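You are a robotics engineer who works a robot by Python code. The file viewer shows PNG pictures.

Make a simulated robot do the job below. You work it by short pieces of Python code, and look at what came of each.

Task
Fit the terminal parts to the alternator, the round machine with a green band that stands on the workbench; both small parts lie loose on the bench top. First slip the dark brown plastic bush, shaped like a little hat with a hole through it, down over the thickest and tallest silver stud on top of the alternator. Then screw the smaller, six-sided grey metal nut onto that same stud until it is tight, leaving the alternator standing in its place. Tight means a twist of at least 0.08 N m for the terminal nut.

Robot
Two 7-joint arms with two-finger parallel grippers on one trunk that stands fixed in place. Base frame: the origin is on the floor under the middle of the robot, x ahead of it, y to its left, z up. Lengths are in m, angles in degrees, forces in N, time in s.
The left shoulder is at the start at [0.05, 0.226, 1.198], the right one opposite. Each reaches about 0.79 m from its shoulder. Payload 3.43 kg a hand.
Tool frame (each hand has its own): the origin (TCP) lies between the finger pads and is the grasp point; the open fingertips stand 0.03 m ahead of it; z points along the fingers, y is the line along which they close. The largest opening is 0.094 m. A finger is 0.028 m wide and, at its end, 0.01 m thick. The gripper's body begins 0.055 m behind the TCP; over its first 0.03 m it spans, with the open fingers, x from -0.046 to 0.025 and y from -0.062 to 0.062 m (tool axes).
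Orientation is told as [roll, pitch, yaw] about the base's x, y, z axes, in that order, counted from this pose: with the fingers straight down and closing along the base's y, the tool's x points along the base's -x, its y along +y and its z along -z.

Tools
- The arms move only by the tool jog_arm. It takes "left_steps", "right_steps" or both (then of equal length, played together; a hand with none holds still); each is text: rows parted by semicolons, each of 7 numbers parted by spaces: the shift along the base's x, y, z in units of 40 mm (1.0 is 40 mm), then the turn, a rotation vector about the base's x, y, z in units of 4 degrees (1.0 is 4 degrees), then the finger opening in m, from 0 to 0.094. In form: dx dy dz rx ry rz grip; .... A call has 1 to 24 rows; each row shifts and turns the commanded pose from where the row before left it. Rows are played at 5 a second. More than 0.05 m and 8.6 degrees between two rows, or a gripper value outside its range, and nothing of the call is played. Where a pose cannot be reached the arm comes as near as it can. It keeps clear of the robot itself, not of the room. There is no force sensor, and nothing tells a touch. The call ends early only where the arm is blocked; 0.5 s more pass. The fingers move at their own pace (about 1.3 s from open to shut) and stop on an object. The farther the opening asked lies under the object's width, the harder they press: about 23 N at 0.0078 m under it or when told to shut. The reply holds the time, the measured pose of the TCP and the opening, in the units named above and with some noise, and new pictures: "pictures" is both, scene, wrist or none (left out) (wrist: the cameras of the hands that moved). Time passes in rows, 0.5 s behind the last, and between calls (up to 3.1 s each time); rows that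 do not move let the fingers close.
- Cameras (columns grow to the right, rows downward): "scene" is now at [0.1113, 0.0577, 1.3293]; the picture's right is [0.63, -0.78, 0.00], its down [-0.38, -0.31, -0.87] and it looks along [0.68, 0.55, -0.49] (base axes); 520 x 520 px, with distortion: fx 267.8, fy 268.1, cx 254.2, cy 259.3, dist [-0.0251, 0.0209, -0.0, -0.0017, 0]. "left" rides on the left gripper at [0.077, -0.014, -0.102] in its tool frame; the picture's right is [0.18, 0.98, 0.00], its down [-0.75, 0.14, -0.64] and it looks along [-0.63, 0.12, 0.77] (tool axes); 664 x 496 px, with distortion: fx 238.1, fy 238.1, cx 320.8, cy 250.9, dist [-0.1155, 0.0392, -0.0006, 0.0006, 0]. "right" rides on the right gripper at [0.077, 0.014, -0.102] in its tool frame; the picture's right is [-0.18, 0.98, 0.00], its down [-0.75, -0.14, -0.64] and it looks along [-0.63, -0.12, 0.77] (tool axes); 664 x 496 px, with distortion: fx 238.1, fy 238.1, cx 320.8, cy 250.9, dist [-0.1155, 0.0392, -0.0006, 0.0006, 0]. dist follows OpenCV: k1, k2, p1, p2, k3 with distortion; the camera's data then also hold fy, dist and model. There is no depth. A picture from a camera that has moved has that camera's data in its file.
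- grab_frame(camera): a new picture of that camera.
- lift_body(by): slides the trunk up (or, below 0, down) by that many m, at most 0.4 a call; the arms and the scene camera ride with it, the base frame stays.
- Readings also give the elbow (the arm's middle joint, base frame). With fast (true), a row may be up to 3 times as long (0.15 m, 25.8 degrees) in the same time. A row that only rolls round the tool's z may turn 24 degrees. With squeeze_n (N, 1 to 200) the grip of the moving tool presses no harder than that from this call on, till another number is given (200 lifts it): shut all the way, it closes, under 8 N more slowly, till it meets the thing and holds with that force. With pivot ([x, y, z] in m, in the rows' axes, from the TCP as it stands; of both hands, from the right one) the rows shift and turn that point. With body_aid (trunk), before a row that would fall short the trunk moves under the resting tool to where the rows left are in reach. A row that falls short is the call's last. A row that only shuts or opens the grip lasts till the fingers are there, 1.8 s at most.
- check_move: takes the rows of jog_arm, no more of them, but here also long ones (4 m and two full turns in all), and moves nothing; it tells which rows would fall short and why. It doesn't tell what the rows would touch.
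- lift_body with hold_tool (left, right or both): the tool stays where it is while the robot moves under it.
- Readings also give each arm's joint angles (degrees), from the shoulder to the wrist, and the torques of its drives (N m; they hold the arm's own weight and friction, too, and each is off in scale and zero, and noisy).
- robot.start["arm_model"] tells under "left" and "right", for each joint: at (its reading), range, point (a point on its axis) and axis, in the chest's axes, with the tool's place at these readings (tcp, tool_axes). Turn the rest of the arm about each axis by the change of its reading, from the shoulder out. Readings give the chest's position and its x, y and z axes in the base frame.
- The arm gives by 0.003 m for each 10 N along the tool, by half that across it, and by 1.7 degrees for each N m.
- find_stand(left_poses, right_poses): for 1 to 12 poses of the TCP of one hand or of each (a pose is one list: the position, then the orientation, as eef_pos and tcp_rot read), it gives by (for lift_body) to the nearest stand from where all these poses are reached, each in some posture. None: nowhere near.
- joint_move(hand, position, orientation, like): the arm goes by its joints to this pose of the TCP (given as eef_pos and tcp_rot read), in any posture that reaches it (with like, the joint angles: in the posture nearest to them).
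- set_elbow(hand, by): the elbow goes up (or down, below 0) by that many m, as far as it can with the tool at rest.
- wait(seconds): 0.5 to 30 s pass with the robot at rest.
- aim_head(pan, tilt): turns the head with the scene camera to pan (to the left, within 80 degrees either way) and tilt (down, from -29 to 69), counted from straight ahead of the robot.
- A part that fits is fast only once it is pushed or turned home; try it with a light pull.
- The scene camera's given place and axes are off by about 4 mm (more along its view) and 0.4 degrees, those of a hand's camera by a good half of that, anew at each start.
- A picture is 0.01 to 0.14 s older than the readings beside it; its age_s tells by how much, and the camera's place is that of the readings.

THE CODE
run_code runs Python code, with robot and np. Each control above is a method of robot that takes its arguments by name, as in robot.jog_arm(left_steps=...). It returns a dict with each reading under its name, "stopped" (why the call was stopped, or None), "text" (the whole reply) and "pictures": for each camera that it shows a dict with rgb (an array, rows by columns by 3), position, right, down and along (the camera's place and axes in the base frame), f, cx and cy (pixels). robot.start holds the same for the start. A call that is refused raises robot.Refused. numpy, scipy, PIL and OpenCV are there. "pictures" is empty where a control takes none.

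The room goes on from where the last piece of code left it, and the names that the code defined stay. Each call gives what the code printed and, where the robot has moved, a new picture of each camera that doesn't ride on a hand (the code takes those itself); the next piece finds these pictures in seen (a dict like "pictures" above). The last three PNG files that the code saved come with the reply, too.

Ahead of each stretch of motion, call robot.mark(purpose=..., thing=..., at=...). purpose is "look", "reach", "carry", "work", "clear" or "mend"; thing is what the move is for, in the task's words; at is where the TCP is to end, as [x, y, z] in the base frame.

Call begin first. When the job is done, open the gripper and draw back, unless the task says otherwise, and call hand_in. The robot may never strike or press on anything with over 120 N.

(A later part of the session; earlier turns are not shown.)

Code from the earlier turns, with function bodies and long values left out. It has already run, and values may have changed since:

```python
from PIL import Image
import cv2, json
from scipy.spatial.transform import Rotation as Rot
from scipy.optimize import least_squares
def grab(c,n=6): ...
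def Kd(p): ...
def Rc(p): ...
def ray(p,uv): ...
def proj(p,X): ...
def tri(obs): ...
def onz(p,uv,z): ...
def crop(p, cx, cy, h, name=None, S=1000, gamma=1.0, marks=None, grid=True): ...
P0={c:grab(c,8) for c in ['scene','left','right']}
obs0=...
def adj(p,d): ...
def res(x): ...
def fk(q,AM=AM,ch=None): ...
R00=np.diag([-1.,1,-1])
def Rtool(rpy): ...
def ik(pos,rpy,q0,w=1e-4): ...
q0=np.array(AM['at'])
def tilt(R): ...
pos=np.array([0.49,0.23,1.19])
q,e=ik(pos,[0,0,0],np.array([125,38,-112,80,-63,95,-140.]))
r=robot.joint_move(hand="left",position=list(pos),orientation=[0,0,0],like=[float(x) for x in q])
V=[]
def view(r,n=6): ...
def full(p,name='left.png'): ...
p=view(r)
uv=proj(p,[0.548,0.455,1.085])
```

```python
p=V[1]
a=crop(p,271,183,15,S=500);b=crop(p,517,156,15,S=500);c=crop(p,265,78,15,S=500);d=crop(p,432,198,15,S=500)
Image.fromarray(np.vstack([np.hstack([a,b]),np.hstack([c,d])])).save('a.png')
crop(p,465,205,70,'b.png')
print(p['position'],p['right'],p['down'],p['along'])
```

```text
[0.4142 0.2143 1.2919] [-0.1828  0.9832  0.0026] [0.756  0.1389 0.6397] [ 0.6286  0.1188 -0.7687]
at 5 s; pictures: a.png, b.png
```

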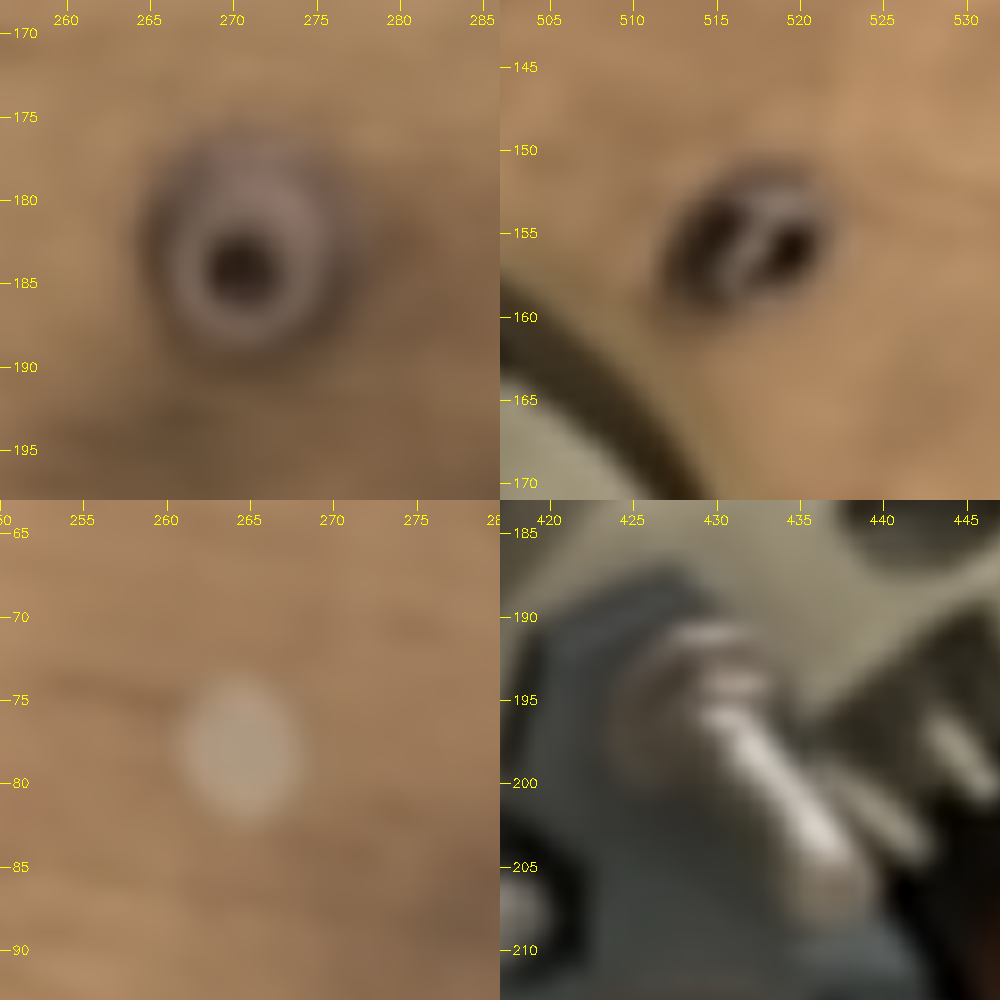

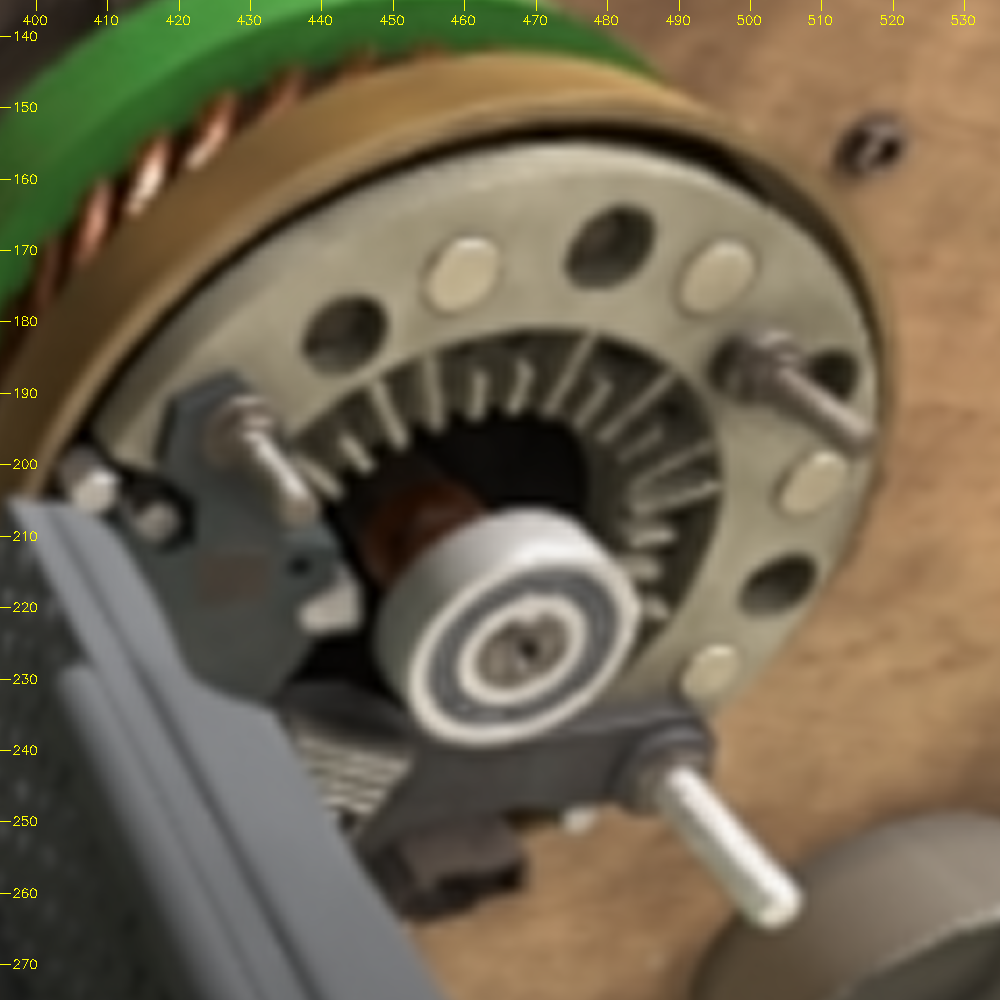

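```python
cmd={'p':np.array([0.49,0.23,1.19]),'yaw':0.0,'g':0.094}
def rows_to(wps,vmax=0.04,wmax=7.5,nmin=2,g=None,ease=True):
    # wps: list of (pos,yaw); smooth path through them, at most 24 rows
    from scipy.interpolate import PchipInterpolator
    pts=np.array([[*cmd['p'],cmd['yaw']]]+[[*w[0],w[1]] for w in wps],float)
    seg=np.maximum(np.linalg.norm(np.diff(pts[:,:3],axis=0),axis=1)/vmax,np.abs(np.diff(pts[:,3]))/wmax)+1e-9
    s=np.r_[0,np.cumsum(seg)];f=PchipInterpolator(s,pts) if len(pts)>2 else (lambda t:np.array([np.interp(t,s,pts[:,i]) for i in range(4)]).T)
    n=max(nmin,int(np.ceil(s[-1])))
    while True:
        w=np.ones(n)
        if ease and n>=5: w[0]=w[-1]=0.35;w[1]=w[-2]=0.75
        t=np.r_[0,np.cumsum(w)]/w.sum()*s[-1];Q=f(t);D=np.diff(Q,axis=0)
        if np.linalg.norm(D[:,:3],axis=1).max()<=min(0.049,vmax*1.15) and np.abs(D[:,3]).max()<=min(8.5,wmax*1.15): break
        n+=1
    g=cmd['g'] if g is None else g
    return ["%.5f %.5f %.5f 0 0 %.5f %.4f"%(*(d[:3]/0.04),d[3]/4,g) for d in D],pts[-1],g
def show(r):
    print('t',r['t'],r['stopped'],'pos',r['left_eef_pos'],'rot',r['left_tcp_rot'],'w',r['left_width'],'\n q',r['left_joint angles'],'\n tq',r['left_joint torques'],'elbow',r['left_elbow'],'cmd',cmd['p'].round(4),round(cmd['yaw'],1))
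def go(wps,check=False,**k):
    sq=k.pop('squeeze_n',None)
    rows,end,g=rows_to(wps,**k)
    if check:
        print(len(rows),robot.check_move(left_steps=';'.join(rows[:24]))['text']);return
    kw={} if sq is None else {'squeeze_n':sq}
    for i in range(0,len(rows),24):
        r=robot.jog_arm(left_steps=';'.join(rows[i:i+24]),**kw)
        if r['stopped']: print(r['text']);break
    cmd['p']=end[:3];cmd['yaw']=end[3];cmd['g']=g
    show(r);return r
print(tri([(V[0],(247,235.7)),(V[1],(270.4,184.3))]),tri([(V[0],(238.4,176.3)),(V[1],(264.5,78.2))]))
go([([0.6,0.162,0.965],0)],g=0.04,check=True)
go([([0.6,0.162,0.965],0),([0.6,0.162,0.91],0)],g=0.04,check=True)
```

```text
(array([0.60593085, 0.1593602 , 0.8904212 ]), [array([-0.25, -0.11]), array([0.36, 0.18])]) (array([0.44438506, 0.1383964 , 0.88209515]), [array([-0.24, -0.07]), array([0.36, 0.16])])
8 every row is in reach
10 every row is in reach
at 5 s; pictures: scene
```

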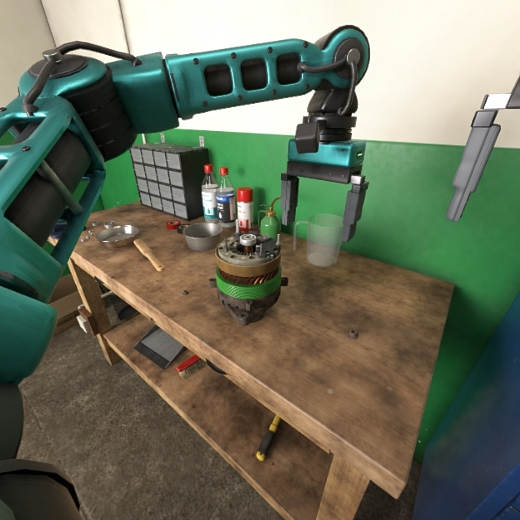

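```python
r=go([([0.602,0.162,0.965],0)],g=0.04)
p=view(r);full(p)
print(p['position']-p['tcp'],p['along'])
uv=proj(p,[0.603,0.161,0.885]);print(uv);crop(p,*uv,30,'a.png')
```

```text
t 7.1 None pos [0.6029, 0.1631, 0.9662] rot [0.2, 0.3, 0.0] w 0.0404 
 q [94.7, 16.4, -112.3, 50.2, -72.8, 77.3, -149.1] 
 tq [12.81, -0.21, 5.38, -1.53, 0.09, 0.03, -0.03] elbow [0.348, 0.2951, 1.2158] cmd [0.602 0.162 0.965] 0.0
[-0.0773 -0.0178  0.1019] [ 0.6301  0.1202 -0.7671]
[321.62746359 180.69610573]
at 7 s; pictures: scene, left.png, a.png
```

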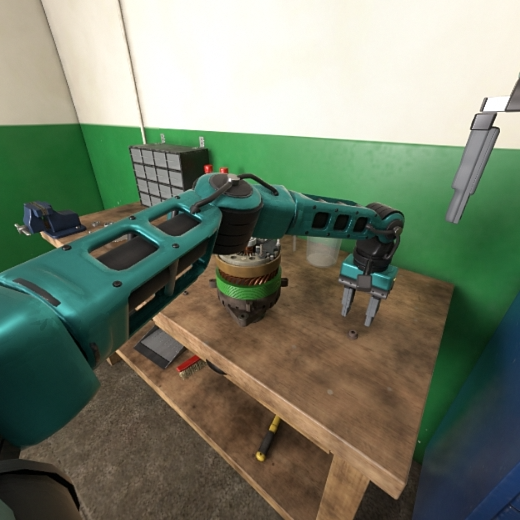

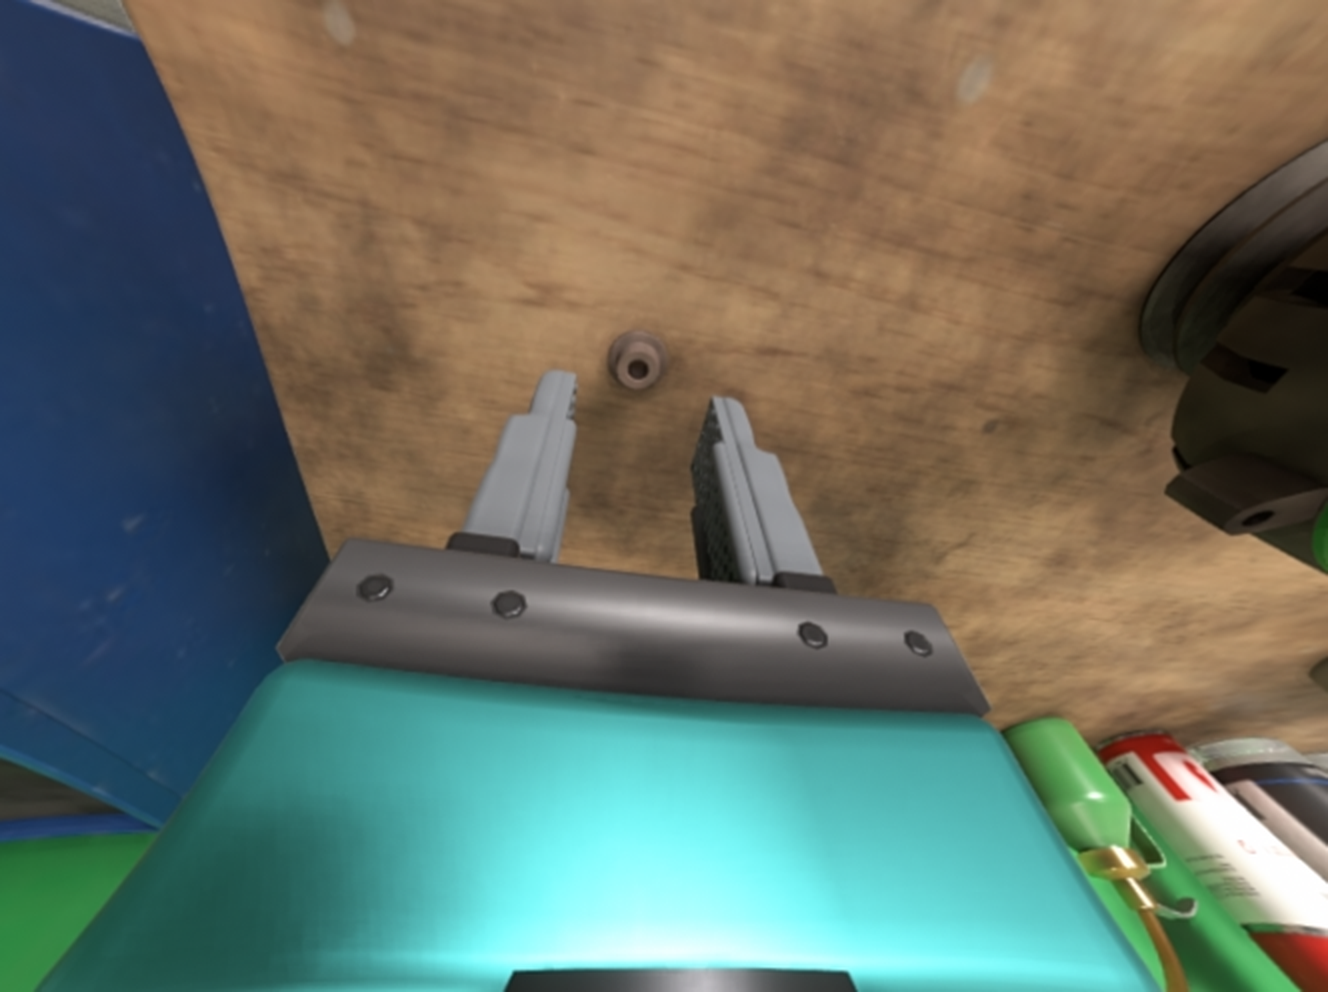

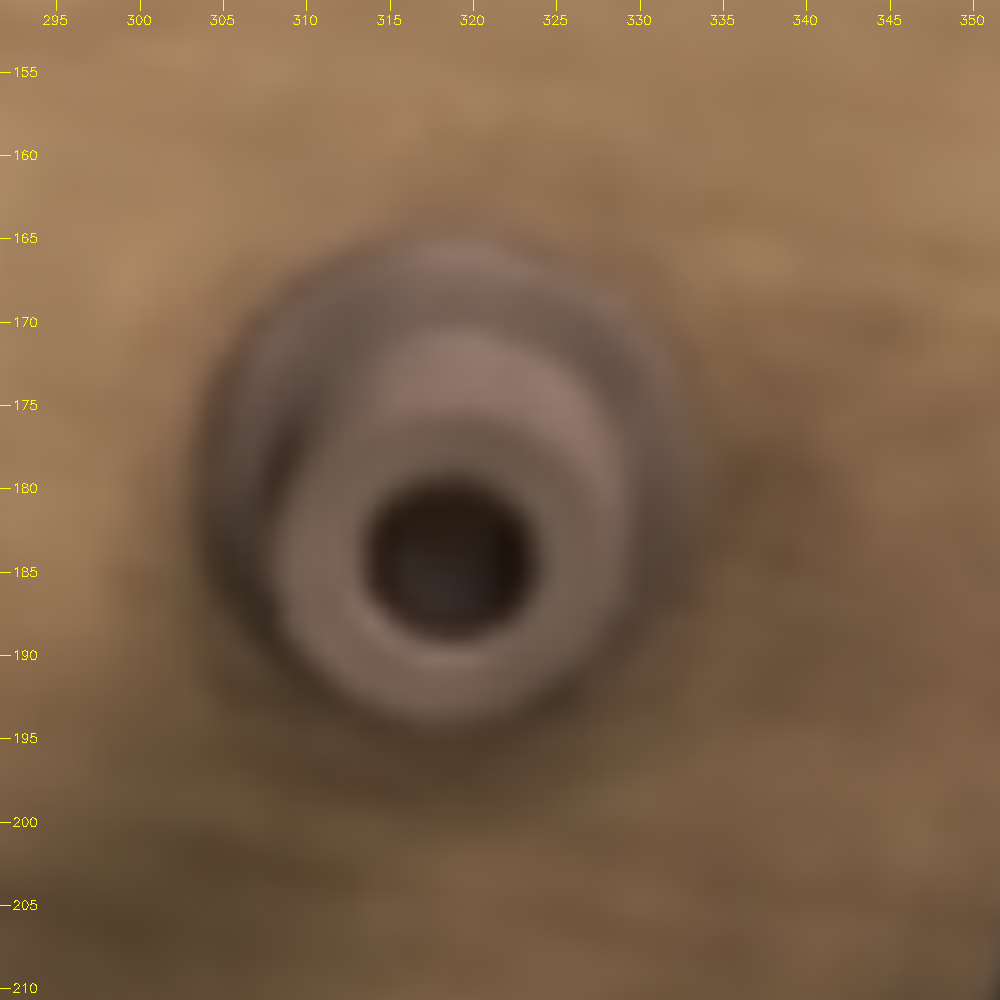

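```python
r=robot.grab_frame(camera='left');p=r['pictures']['left'];print(p['position'],p['right'],p['along'],V[2]['position'],V[2]['along'],r['taken'],r['text'])
p=robot.grab_frame(camera='right')['pictures']['right'];print(p['position'],p['along'])
p=robot.grab_frame(camera='scene')['pictures']['scene'];print(p['position'],p['along'])
r=robot.wait(seconds=0.5);show(r);print(r['right_eef_pos'],r['chest position'])
p=robot.grab_frame(camera='left')['pictures']['left'];print(p['position'],p['right'],p['along'])
p=view(r)
a=crop(V[3],280,200,22,S=500);b=crop(V[3],360,215,22,S=500);c=crop(V[1],235,200,25,S=500);d=crop(V[1],398,222,25,S=500)
Image.fromarray(np.vstack([np.hstack([a,b]),np.hstack([c,d])])).save('a.png')
S3=grab('scene');crop(S3,356,315,30,'b.png')
```

```text
[0.5256 0.1453 1.0681] [-0.184   0.9829  0.0029] [ 0.6301  0.1202 -0.7671] [0.5256 0.1453 1.0681] [ 0.6301  0.1202 -0.7671]  taken
[0.333  0.0216 1.3768] [ 0.6316 -0.1168 -0.7665]
[0.1113 0.0577 1.3301] [ 0.6763  0.5468 -0.4937]
t 7.6 None pos [0.6027, 0.1629, 0.9662] rot [0.2, 0.3, -0.1] w 0.0404 
 q [94.7, 16.4, -112.3, 50.2, -72.8, 77.3, -149.0] 
 tq [13.24, 0.29, 5.12, -1.29, 0.07, 0.03, 0.02] elbow [0.348, 0.2951, 1.2158] cmd [0.602 0.162 0.965] 0.0
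[0.4098, 0.007, 1.2733] [-0.0002, 0.0013, 1.1979]
[0.5255 0.1451 1.0681] [-0.1837  0.983   0.0028] [ 0.63    0.1199 -0.7673]
at 8 s; pictures: scene, a.png, b.png
```

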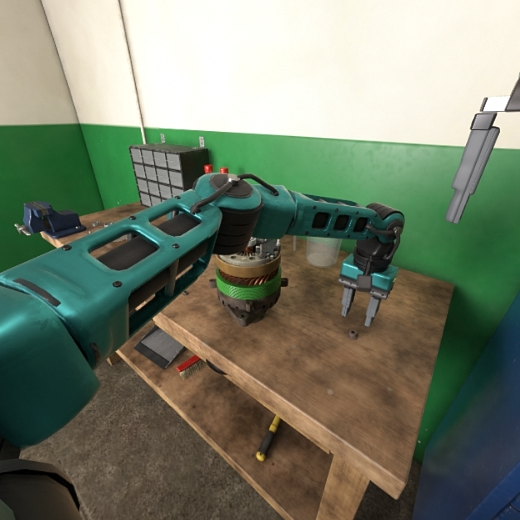

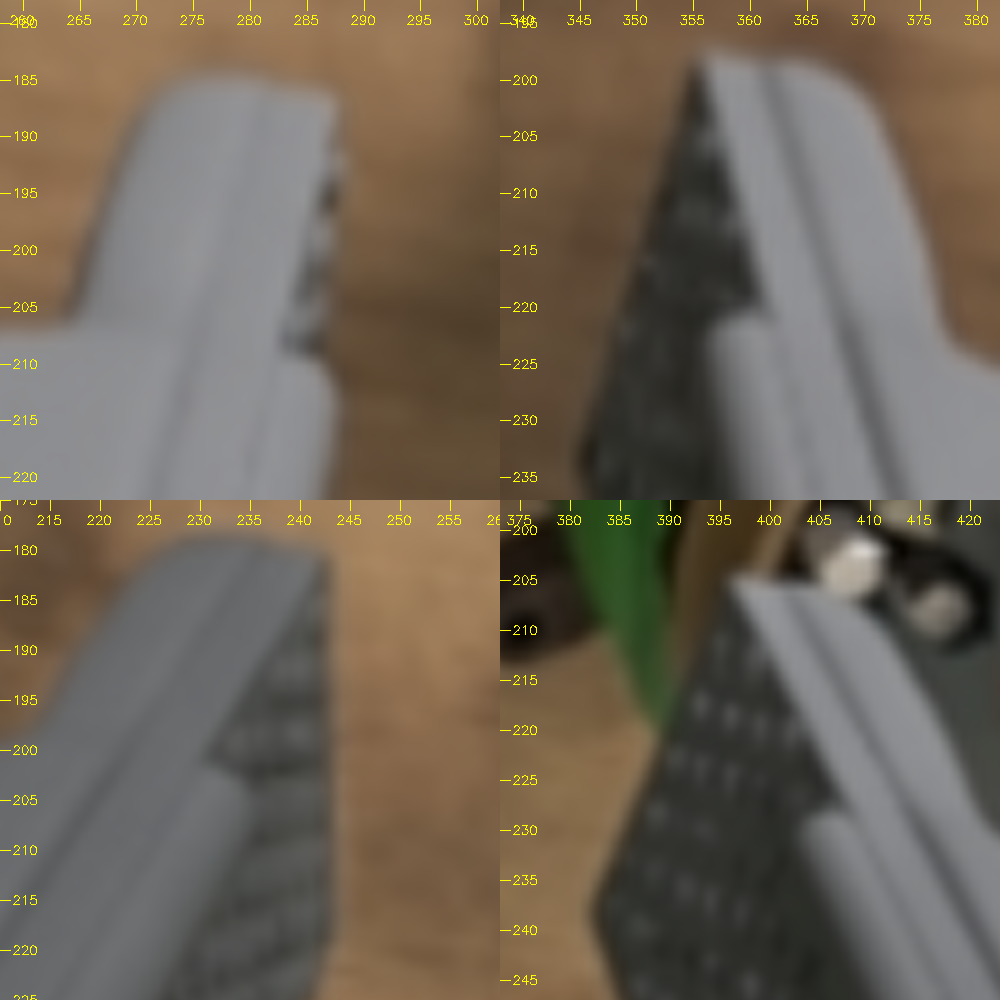

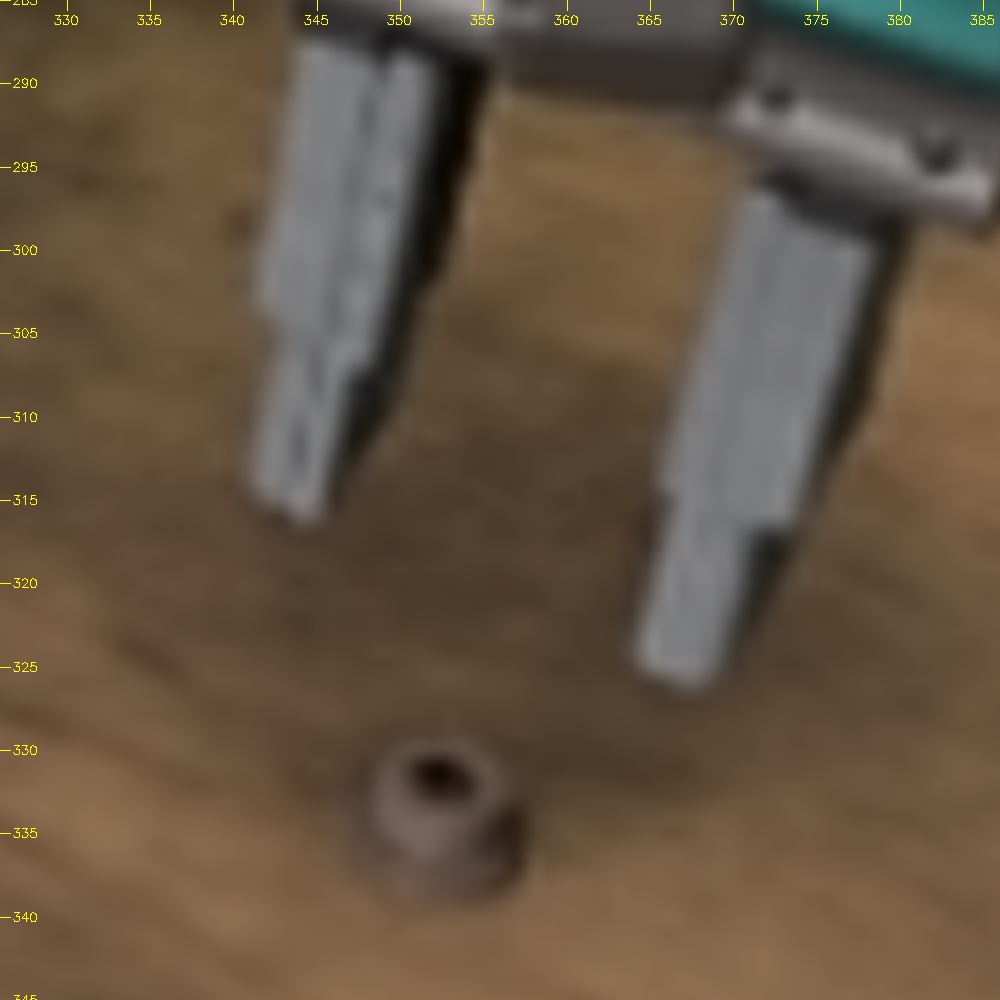

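```python
# camera in tool frame from the start data
def cam_in_tool(p):
    Rt=Rtool(p['rpy']);q=dict(p);q['position']=Rt.T@(p['position']-p['tcp'])
    for k in ['right','down','along']: q[k]=Rt.T@p[k]
    return q
for p in V:
    q=cam_in_tool(p);print(q['position'].round(4),q['right'].round(4),q['along'].round(4))
CT0=cam_in_tool(V[0]);CT0['position']=np.array([0.077,-0.0143,-0.1023])
fo=[((288.0,186.3),-0.0202,1),((243.0,180.5),-0.04695,1),((355.4,197.3),0.0202,1),((395.7,204.3),0.04695,1),((344.8,234.5),0.0202,-1),((382,238.5),0.04695,-1)]
for uv,y,s in fo:
    v=ray(CT0,uv);c=CT0['position'];print(uv,y,(c+v*(0.03-c[2])/v[2]).round(4),(c+v*(y-c[1])/v[1]).round(4))
crop(V[3],320,240,80,'a.png',gamma=0.7)
crop(V[1],235,235,50,'b.png',gamma=0.7)
crop(V[1],410,250,55,'c.png',gamma=0.7)
```

```text
[ 0.0769 -0.0155 -0.1028] [ 0.1853  0.9827 -0.0015] [-0.6318  0.1203  0.7658]
[ 0.0759 -0.0157 -0.1022] [0.1845 0.9829 0.0018] [-0.6324  0.1172  0.7658]
[ 0.0778 -0.0174 -0.1016] [0.184  0.9829 0.0015] [-0.6341  0.1175  0.7642]
[ 0.0777 -0.0176 -0.1016] [0.1854 0.9827 0.0016] [-0.6338  0.1183  0.7644]
(288.0, 186.3) -0.0202 [ 0.0136 -0.022   0.03  ] [ 0.0288 -0.0202 -0.0016]
(243.0, 180.5) -0.04695 [ 0.0128 -0.0488  0.03  ] [ 0.0163 -0.047   0.0228]
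(355.4, 197.3) 0.0202 [0.014  0.0194 0.03  ] [0.0125 0.0202 0.0331]
(395.7, 204.3) 0.04695 [0.0143 0.0459 0.03  ] [0.0132 0.047  0.0324]
(344.8, 234.5) 0.0202 [-0.0147  0.02    0.03  ] [-0.0153  0.0202  0.0309]
(382, 238.5) 0.04695 [-0.0131  0.0465  0.03  ] [-0.0138  0.047   0.0309]
at 8 s; pictures: a.png, b.png, c.png
```

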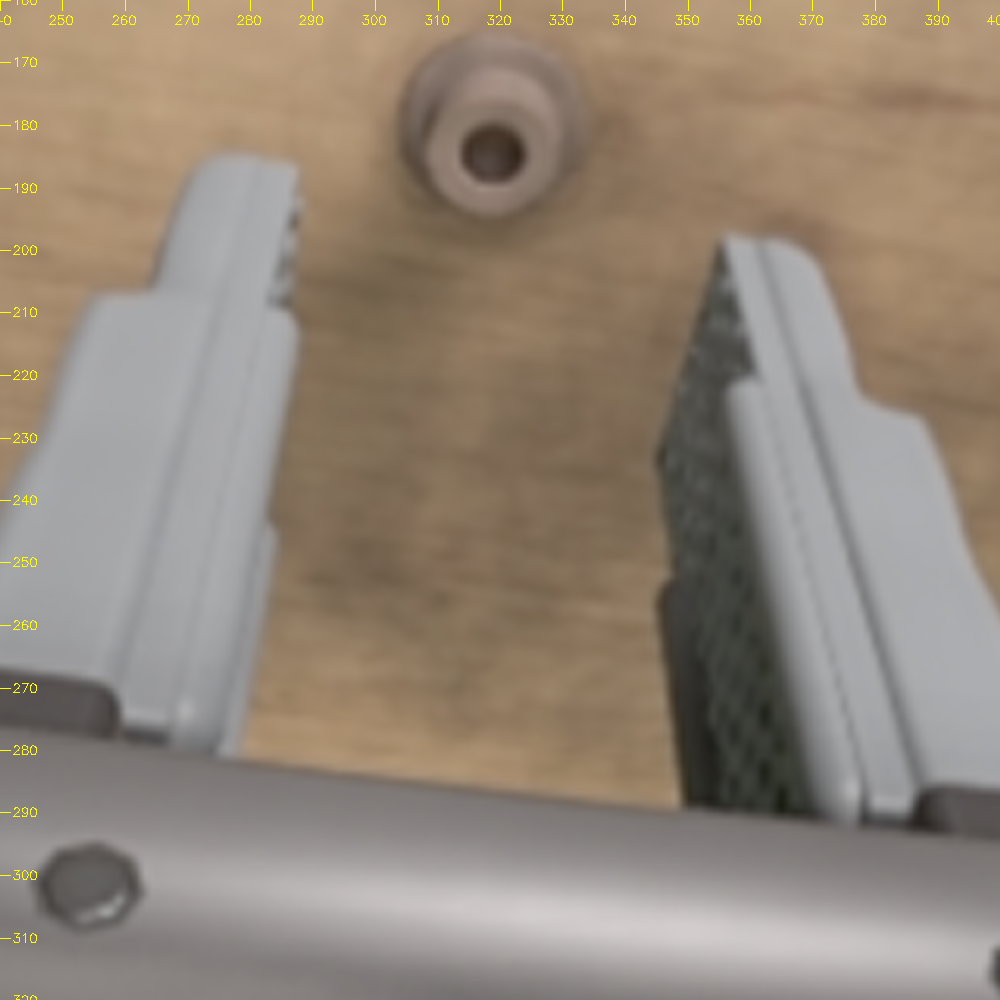

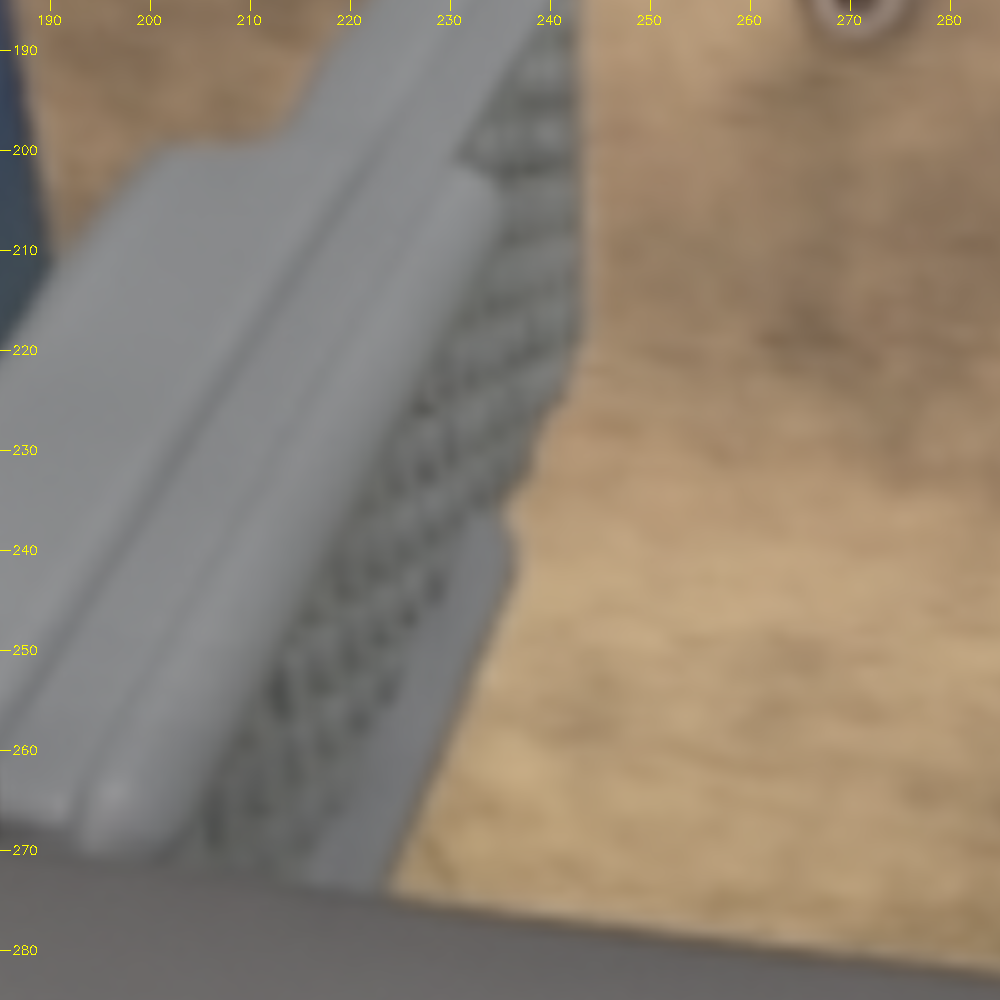

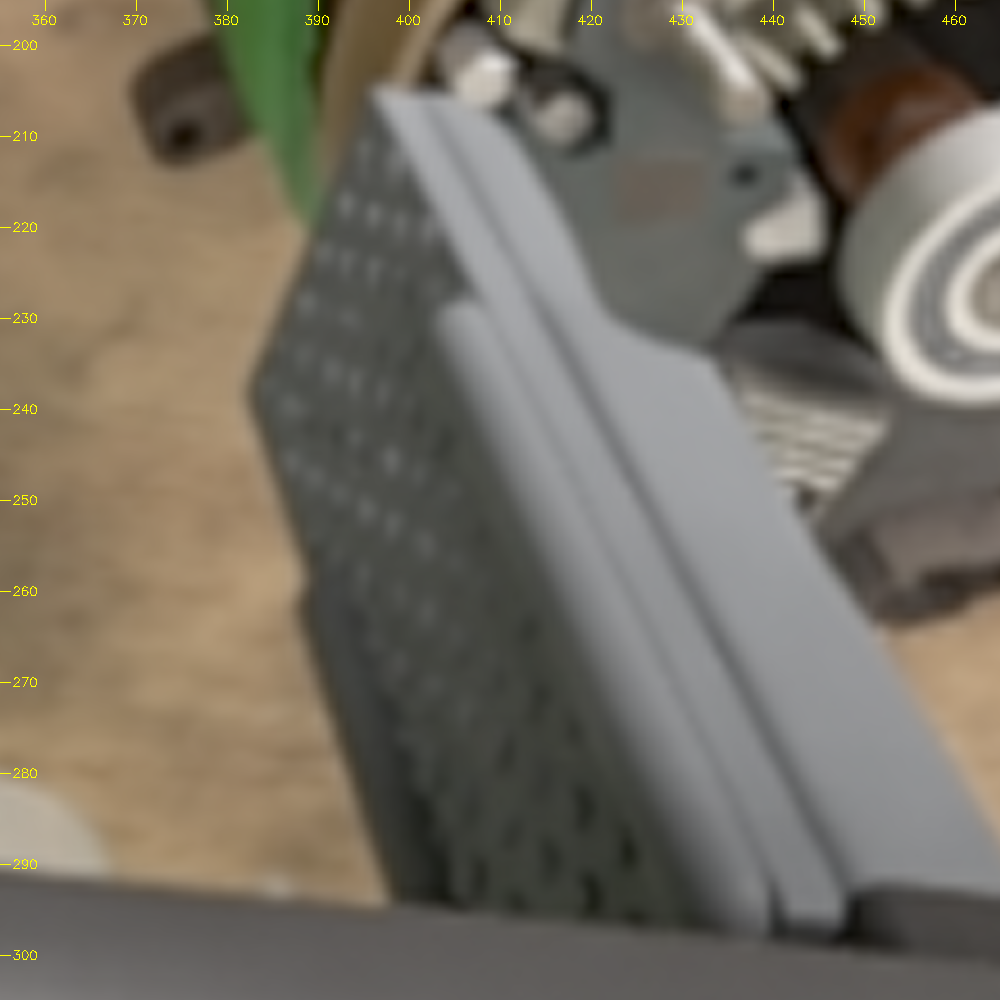

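```python
from scipy import ndimage as ndi
def ortho(p,x0,x1,y0,y1,z,res=0.001):
    xs=np.arange(x0,x1,res);ys=np.arange(y0,y1,res)
    Xg,Yg=np.meshgrid(xs,ys,indexing='ij')
    X=np.c_[Xg.ravel(),Yg.ravel(),np.full(Xg.size,z)]
    uv=fproj(p,X).reshape(*Xg.shape,2).astype(np.float32)
    return cv2.remap(p['rgb'].astype(np.float32),uv[...,0],uv[...,1],cv2.INTER_CUBIC),uv
def fproj(p,X):
    Xc=(np.atleast_2d(X)-p['position'])@Rc(p).T
    x=Xc[:,0]/Xc[:,2];y=Xc[:,1]/Xc[:,2];k1,k2,p1,p2,k3=p['dist'];r2=x*x+y*y
    s=1+k1*r2+k2*r2*r2+k3*r2**3
    return np.c_[p['f']*(x*s+2*p1*x*y+p2*(r2+2*x*x))+p['cx'],p.get('fy',p['f'])*(y*s+p1*(r2+2*y*y)+2*p2*x*y)+p['cy']]
ims=[ortho(p,0.36,0.76,0.0,0.36,0.879)[0] for p in [V[0],V[1],V[3],P0['right'],P0['scene'],S3]]
im=np.vstack([np.hstack(ims[:3]),np.hstack(ims[3:])]);Image.fromarray(np.clip(im,0,255).astype(np.uint8)).save('a.png')
```

```text
at 8 s; pictures: a.png
```

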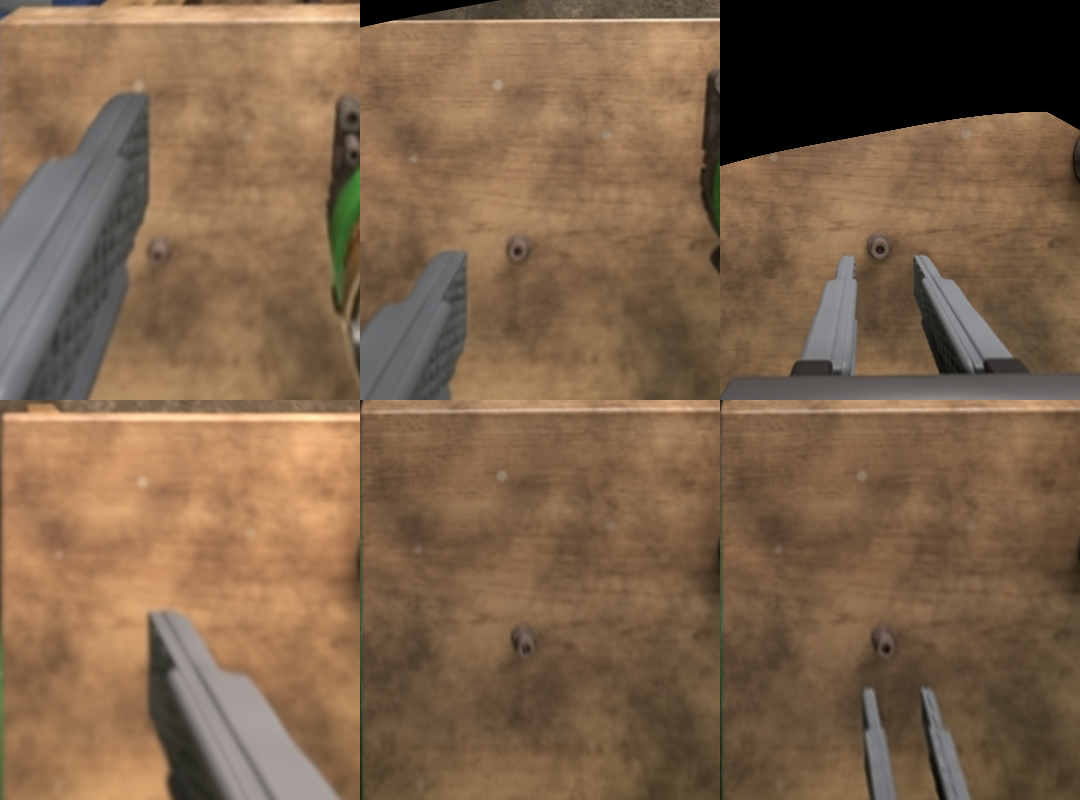

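```python
def gripmask(p):
    # 1 where the picture shows wood
    a=p['rgb'];R_,G_,B_=a[...,0],a[...,1],a[...,2]
    m=(R_>1.12*G_)&(G_>1.12*B_)&(R_>50)
    m=ndi.binary_erosion(ndi.binary_closing(m,iterations=1),iterations=2)
    return m.astype(np.float32)
def bp(im,s1,s2,m):
    g=np.log(np.clip(im,1,None).mean(2))
    f=lambda s:ndi.gaussian_filter(g*m,s)/np.maximum(ndi.gaussian_filter(m,s),1e-3)
    return ((f(s1)-f(s2))*m).astype(np.float32)
def match_plane(pa,pb,box,z,res=0.001,h=20,sr=12,step=20,s1=1.2,s2=7,thr=0.75,excl=[]):
    x0,x1,y0,y1=box;o=[]
    for p in (pa,pb):
        im,uv=ortho(p,*box,z,res);m=cv2.remap(gripmask(p),uv[...,0],uv[...,1],cv2.INTER_LINEAR)
        m=(m>0.99).astype(np.float32)
        Xg,Yg=np.meshgrid(x0+res*np.arange(m.shape[0]),y0+res*np.arange(m.shape[1]),indexing='ij')
        for ex,ey,er in excl: m[(Xg-ex)**2+(Yg-ey)**2<er*er]=0
        o.append((bp(im,s1,s2,m),m))
    (A,ma),(B,mb)=o;out=[]
    for i in range(h+sr,A.shape[0]-h-sr-1,step):
        for j in range(h+sr,A.shape[1]-h-sr-1,step):
            if ma[i-h:i+h+1,j-h:j+h+1].mean()<0.97 or mb[i-h-2:i+h+3,j-h-2:j+h+3].mean()<0.95: continue
            c=cv2.matchTemplate(B[i-h-sr:i+h+sr+1,j-h-sr:j+h+sr+1],A[i-h:i+h+1,j-h:j+h+1],cv2.TM_CCOEFF_NORMED)
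            a,b=np.unravel_index(c.argmax(),c.shape)
            if c.max()<thr or min(a,b)<1 or max(a,b)>2*sr-1: continue
            n=c[a-1:a+2,b-1:b+2].astype(float)
            g=np.array([n[2,1]-n[0,1],n[1,2]-n[1,0]])/2
            H=np.array([[n[2,1]+n[0,1]-2*n[1,1],(n[2,2]+n[0,0]-n[0,2]-n[2,0])/4],[0,n[1,2]+n[1,0]-2*n[1,1]]]);H[1,0]=H[0,1]
            d=-np.linalg.solve(H,g)
            if np.abs(d).max()>1: continue
            Xa=np.array([x0+i*res,y0+j*res,z]);Xb=Xa+np.r_[(np.array([a,b])-sr+d)*res,0]
            out.append(np.r_[fproj(pa,Xa)[0],fproj(pb,Xb)[0]])
    return np.array(out).reshape(-1,4)
def rays_c(p,uv):
    K,d=Kd(p);xy=cv2.undistortPointsIter(np.array(uv,float).reshape(-1,1,2),K,d,None,None,(3,100,1e-10))[:,0]
    return np.c_[xy,np.ones(len(xy))]
views={'L0':V[0],'L1':V[1],'L3':V[3],'R0':P0['right'],'S0':P0['scene']}
box=(0.385,0.85,0.0,0.9);ex=[(0.603,0.16,0.02),(0.52,0.4,0.11),(0.47,0.59,0.015)]
MM={}
for a,b in [('L1','L0'),('L1','L3'),('L1','R0'),('L1','S0'),('L0','S0'),('L3','R0'),('L3','S0'),('L3','L0')]:
    MM[a,b]=match_plane(views[a],views[b],box,0.878,excl=ex,s1=1.5,sr=14);print(a,b,len(MM[a,b]))
PT={n:{ {'scene':'S0','left':'L0','right':'R0'}[c]:uv for c,uv in o_.items()} for n,o_ in obs0.items()}
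PT['bush'].update(L1=(270.4,184.4),L3=(318.6,184.8))
PT['nut'].update(L1=(519.0,155.9));PT['spot'].update(L1=(264.5,78.2));PT['bearing'].update(L1=(467.4,225.3))
PT['h1'].update(L1=(443.3,181.8));PT['h2'].update(L1=(480.4,169.5));PT['d1'].update(L1=(459.8,173.4));PT['d2'].update(L1=(495.4,173.6))
PT['stud2'].update(L1=(436.8,206.7));PT['studbase'].update(L1=(488.8,244.2))
PT['studtop']={'L1':(503.6,261.8),'S0':(236.4,219.6)}
def BA(views,MM,PT,sp=0.001,sr=0.12,z0=0.878,quiet=False):
    vn=list(views);pn=list(PT);cn='LRS'
    X0=np.array([tri([(views[v],uv) for v,uv in PT[n].items()])[0] for n in pn])
    RA={k:rays_c(views[k[0]],m[:,:2]) for k,m in MM.items() if len(m)}
    nv=len(vn);o1=18;o2=o1+6*nv
    def unpack(x):
        return {v:adj(views[v],x[6*cn.index(v[0]):6*cn.index(v[0])+6]+x[o1+6*i:o1+6*i+6]) for i,v in enumerate(vn)}
    def f(x):
        q=unpack(x);z=z0+x[o2];r=[]
        for k,ra in RA.items():
            pa=q[k[0]];d=ra@Rc(pa);X=pa['position']+d*((z-pa['position'][2])/d[:,2])[:,None]
            e=(fproj(q[k[1]],X)-MM[k][:,2:]).ravel()/0.4
            r.append(np.sign(e)*np.sqrt(np.log1p(e*e)))
        for j,n in enumerate(pn):
            for v,uv in PT[n].items(): r.append((fproj(q[v],X0[j]+x[o2+1+3*j:o2+4+3*j])[0]-uv)/0.4)
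        for i,c in enumerate(cn):
            s=1 if c=='S' else 0.55
            r+=[x[6*i:6*i+3]/(0.003*s),x[6*i+3:6*i+6]/np.radians(0.3*s)]
        for i in range(nv): r+=[x[o1+6*i:o1+6*i+3]/sp,x[o1+6*i+3:o1+6*i+6]/np.radians(sr)]
        return np.concatenate(r)
    o=least_squares(f,np.zeros(o2+1+3*len(pn)),x_scale=1e-3);x=o.x
    X=dict(zip(pn,X0+x[o2+1:].reshape(-1,3)));q=unpack(x)
    if not quiet:
        print('cost',o.cost,len(o.fun),'bench z',z0+x[o2]);print('mount',np.round(x[:18].reshape(3,6)*1000,2))
        for i,v in enumerate(vn): print(v,np.round(x[o1+6*i:o1+6*i+6]*1000,2))
        for n in pn: print(n,X[n].round(4),[np.round(fproj(q[v],X[n])[0]-uv,1).tolist() for v,uv in PT[n].items()])
    return q,X,z0+x[o2]
Q,XX,ZB=BA(views,MM,PT)
for v in Q:
    if v[0]=='L':
        q=cam_in_tool(Q[v]);print(v,q['position'].round(4),q['right'].round(4),q['along'].round(4))
```

```text
L1 L0 185
L1 L3 76
L1 R0 160
L1 S0 335
L0 S0 212
L3 R0 121
L3 S0 84
L3 L0 36
cost 151.54580733835735 2554 bench z 0.8767629289290284
mount [[ 1.69 -1.13  1.16  4.31  1.14  4.5 ]
 [-1.59  0.42 -1.95 -1.13  0.88 -3.08]
 [ 4.03 -1.34  3.47 -0.64  1.35  3.79]]
L0 [ 0.01  0.08  0.37  1.01 -1.14  0.13]
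L1 [ 0.22 -0.31 -0.26  0.29  0.11  0.72]
L3 [ 0.39 -0.19  0.32  0.99  1.64  1.53]
R0 [-0.58  0.16 -0.72 -0.6   0.47 -1.63]
S0 [ 0.45 -0.15  0.39 -0.1   0.22  0.61]
bearing [0.5173 0.3969 1.0853] [[-0.0, -0.2], [-0.3, 0.0], [-0.5, -0.3], [0.6, 0.3]]
studbase [0.5467 0.4547 1.067 ] [[-0.1, 0.4], [0.5, 0.6], [0.7, -0.0], [-1.4, -0.3]]
stud2 [0.5005 0.3486 1.09  ] [[-0.1, 0.2], [-0.3, -0.1], [-0.1, 0.8], [0.6, -0.4]]
stud3 [0.5606 0.3472 1.0897] [[0.0, 0.0], [0.0, 0.0]]
bush [0.603  0.1614 0.8874] [[0.2, 0.2], [-0.1, 0.4], [0.1, 0.1], [0.1, -0.1]]
nut [0.4671 0.5866 0.8837] [[-0.2, 0.1], [-0.3, 0.2], [-0.1, -0.3], [0.1, 0.3]]
spot [0.4413 0.1404 0.8768] [[0.1, -0.1], [0.0, -0.1], [-0.0, -0.1], [0.0, 0.1]]
h1 [0.4847 0.3596 1.0623] [[-0.2, 0.1], [-0.1, 0.0], [0.0, 0.0], [-0.1, 0.0]]
h2 [0.4641 0.392  1.0625] [[-0.2, -0.2], [-0.1, 0.1], [-0.2, -0.1], [0.1, 0.0]]
d1 [0.4724 0.3719 1.0631] [[-0.2, -0.1], [-0.0, 0.1], [-0.1, -0.1], [-0.0, -0.0]]
d2 [0.4647 0.4107 1.0624] [[-0.2, 0.0], [-0.2, -0.1], [0.0, -0.0], [0.0, 0.2]]
studtop [0.5449 0.4529 1.1029] [[0.1, 0.0], [0.2, 0.2]]
L0 [ 0.077  -0.0138 -0.101 ] [ 0.1818  0.9833 -0.0045] [-0.6277  0.1196  0.7692]
L1 [ 0.0768 -0.0139 -0.1006] [ 0.1813  0.9834 -0.0025] [-0.6287  0.1179  0.7687]
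L3 [ 0.0781 -0.0156 -0.0996] [ 0.1826  0.9832 -0.0044] [-0.6293  0.1203  0.7678]
at 8 s; pictures: none, as the robot has not moved
```

```python
CTa=cam_in_tool(Q['L0']);
Rm=Rot.from_matrix([Rc(cam_in_tool(Q[v])) for v in ['L0','L1','L3']]).mean().as_matrix()
CTa['right'],CTa['down'],CTa['along']=Rm;CTa.pop('rgb')
def f(x):
    q=adj(CTa,x[:6]);r=[]
    for uv,y,s in fo: r+=list((fproj(q,[s*0.014,y+np.sign(y)*x[6],0.03])[0]-uv)/(0.4 if s>0 else 0.8))
    return np.r_[r,x[:3]/0.002,x[3:6]/np.radians(0.15),x[6]/0.001]
o=least_squares(f,np.zeros(7),x_scale=1e-3);CT=adj(CTa,o.x[:6]);print(np.round(o.x*1000,2),o.fun.round(1));print(CT['position'],Rc(CT))
def toolpose(p):  # tool rotation and place from a camera pose
    Rt=Rc(p).T@Rc(CT);return Rt,p['position']-Rt@CT['position']
for v in ['L0','L1','L3']:
    Rt,t=toolpose(Q[v]);print(v,t.round(4),Q[v]['tcp'],Rot.from_matrix(Rt@R00).as_euler('xyz',degrees=True).round(2),Q[v]['rpy'])
def circ(c,r,n=60,R=np.eye(3)):
    t=np.linspace(0,2*np.pi,n,endpoint=False);return np.array(c)+(np.c_[r*np.cos(t),r*np.sin(t),0*t])@R.T
b=XX['bush'];q=Q['L3']
b=onz(q,(318.6,184.8),b[2])
mk=np.vstack([fproj(q,circ(b,0.0044)),fproj(q,circ(b,0.0083)),fproj(q,circ([b[0],b[1],ZB+0.003],0.0083)),fproj(q,circ([b[0],b[1],ZB+0.003],0.0125)),fproj(q,circ([b[0],b[1],ZB],0.0125))])
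crop(q,319,180,22,'a.png',marks=mk,gamma=0.8)
Rt,t=toolpose(q);print('bush in tool',Rt.T@(b-t),b-t)
```

```text
[ 0.77  1.31 -1.15 -0.59 -0.9   4.26  0.54] [ 0.1  0.6  0.2 -1.8 -0.2  0.5  0.5  0.8 -0.4 -0.8 -0.8  1.   0.4  0.7
 -0.6 -0.2 -0.3  1.6  0.5]
[ 0.07687957 -0.01302906 -0.10268313] [[ 0.1781407   0.98398781 -0.00582068]
 [-0.75657308  0.13318259 -0.64020276]
 [-0.6291765   0.11844994  0.76818393]]
L0 [0.2789 0.2996 1.2948] [0.2792 0.3003 1.2966] [-0.09  0.07  0.11] [ 0.   0.  -0.1]
L1 [0.4896 0.2292 1.1872] [0.4896 0.2302 1.1894] [0.   0.31 0.09] [ 0.2  0.3 -0.1]
L3 [0.6015 0.1606 0.9631] [0.6027 0.1629 0.9662] [0.13 0.25 0.16] [ 0.2  0.3 -0.1]
bush in tool [-0.00204148  0.00052158  0.07575705] [ 0.00171037  0.00069498 -0.07576386]
at 8 s; pictures: a.png
```

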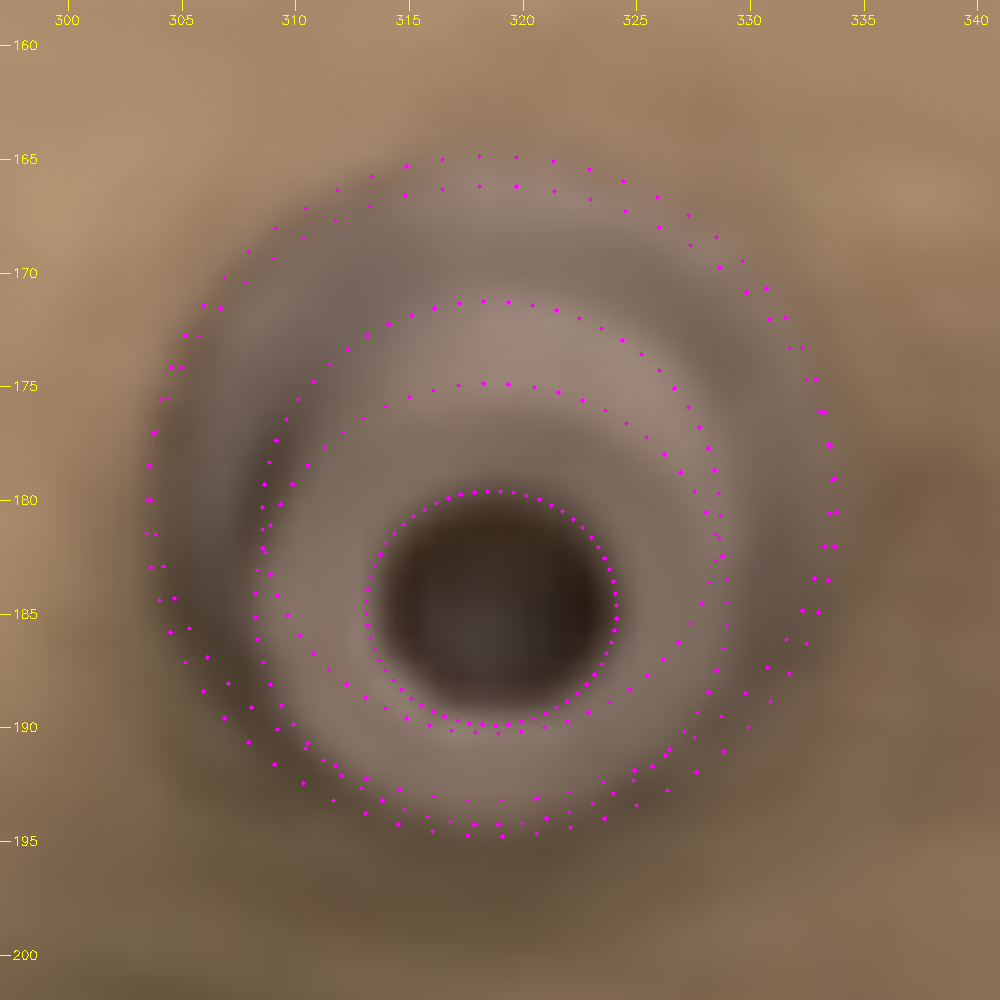

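```python
r=go([(cmd['p']+[0.0017,0.0007,-0.0503],0)],g=0.03,vmax=0.015)
p=view(r);
print(p['position']-p['tcp'],p['along'])
crop(p,320,215,45,'a.png',gamma=0.8)
S4=grab('scene');crop(S4,354,328,22,'b.png',gamma=0.8)
```

```text
t 8.7 None pos [0.6022, 0.1614, 0.9158] rot [0.2, 0.3, -0.1] w 0.0302 
 q [89.1, 14.6, -112.7, 46.4, -74.4, 73.2, -150.4] 
 tq [13.58, 0.57, 4.58, -1.12, -0.03, -0.07, 0.04] elbow [0.3465, 0.2845, 1.1845] cmd [0.6037 0.1627 0.9147] 0.0
[-0.0757 -0.0154  0.1   ] [ 0.6281  0.12   -0.7688]
at 9 s; pictures: scene, a.png, b.png
```

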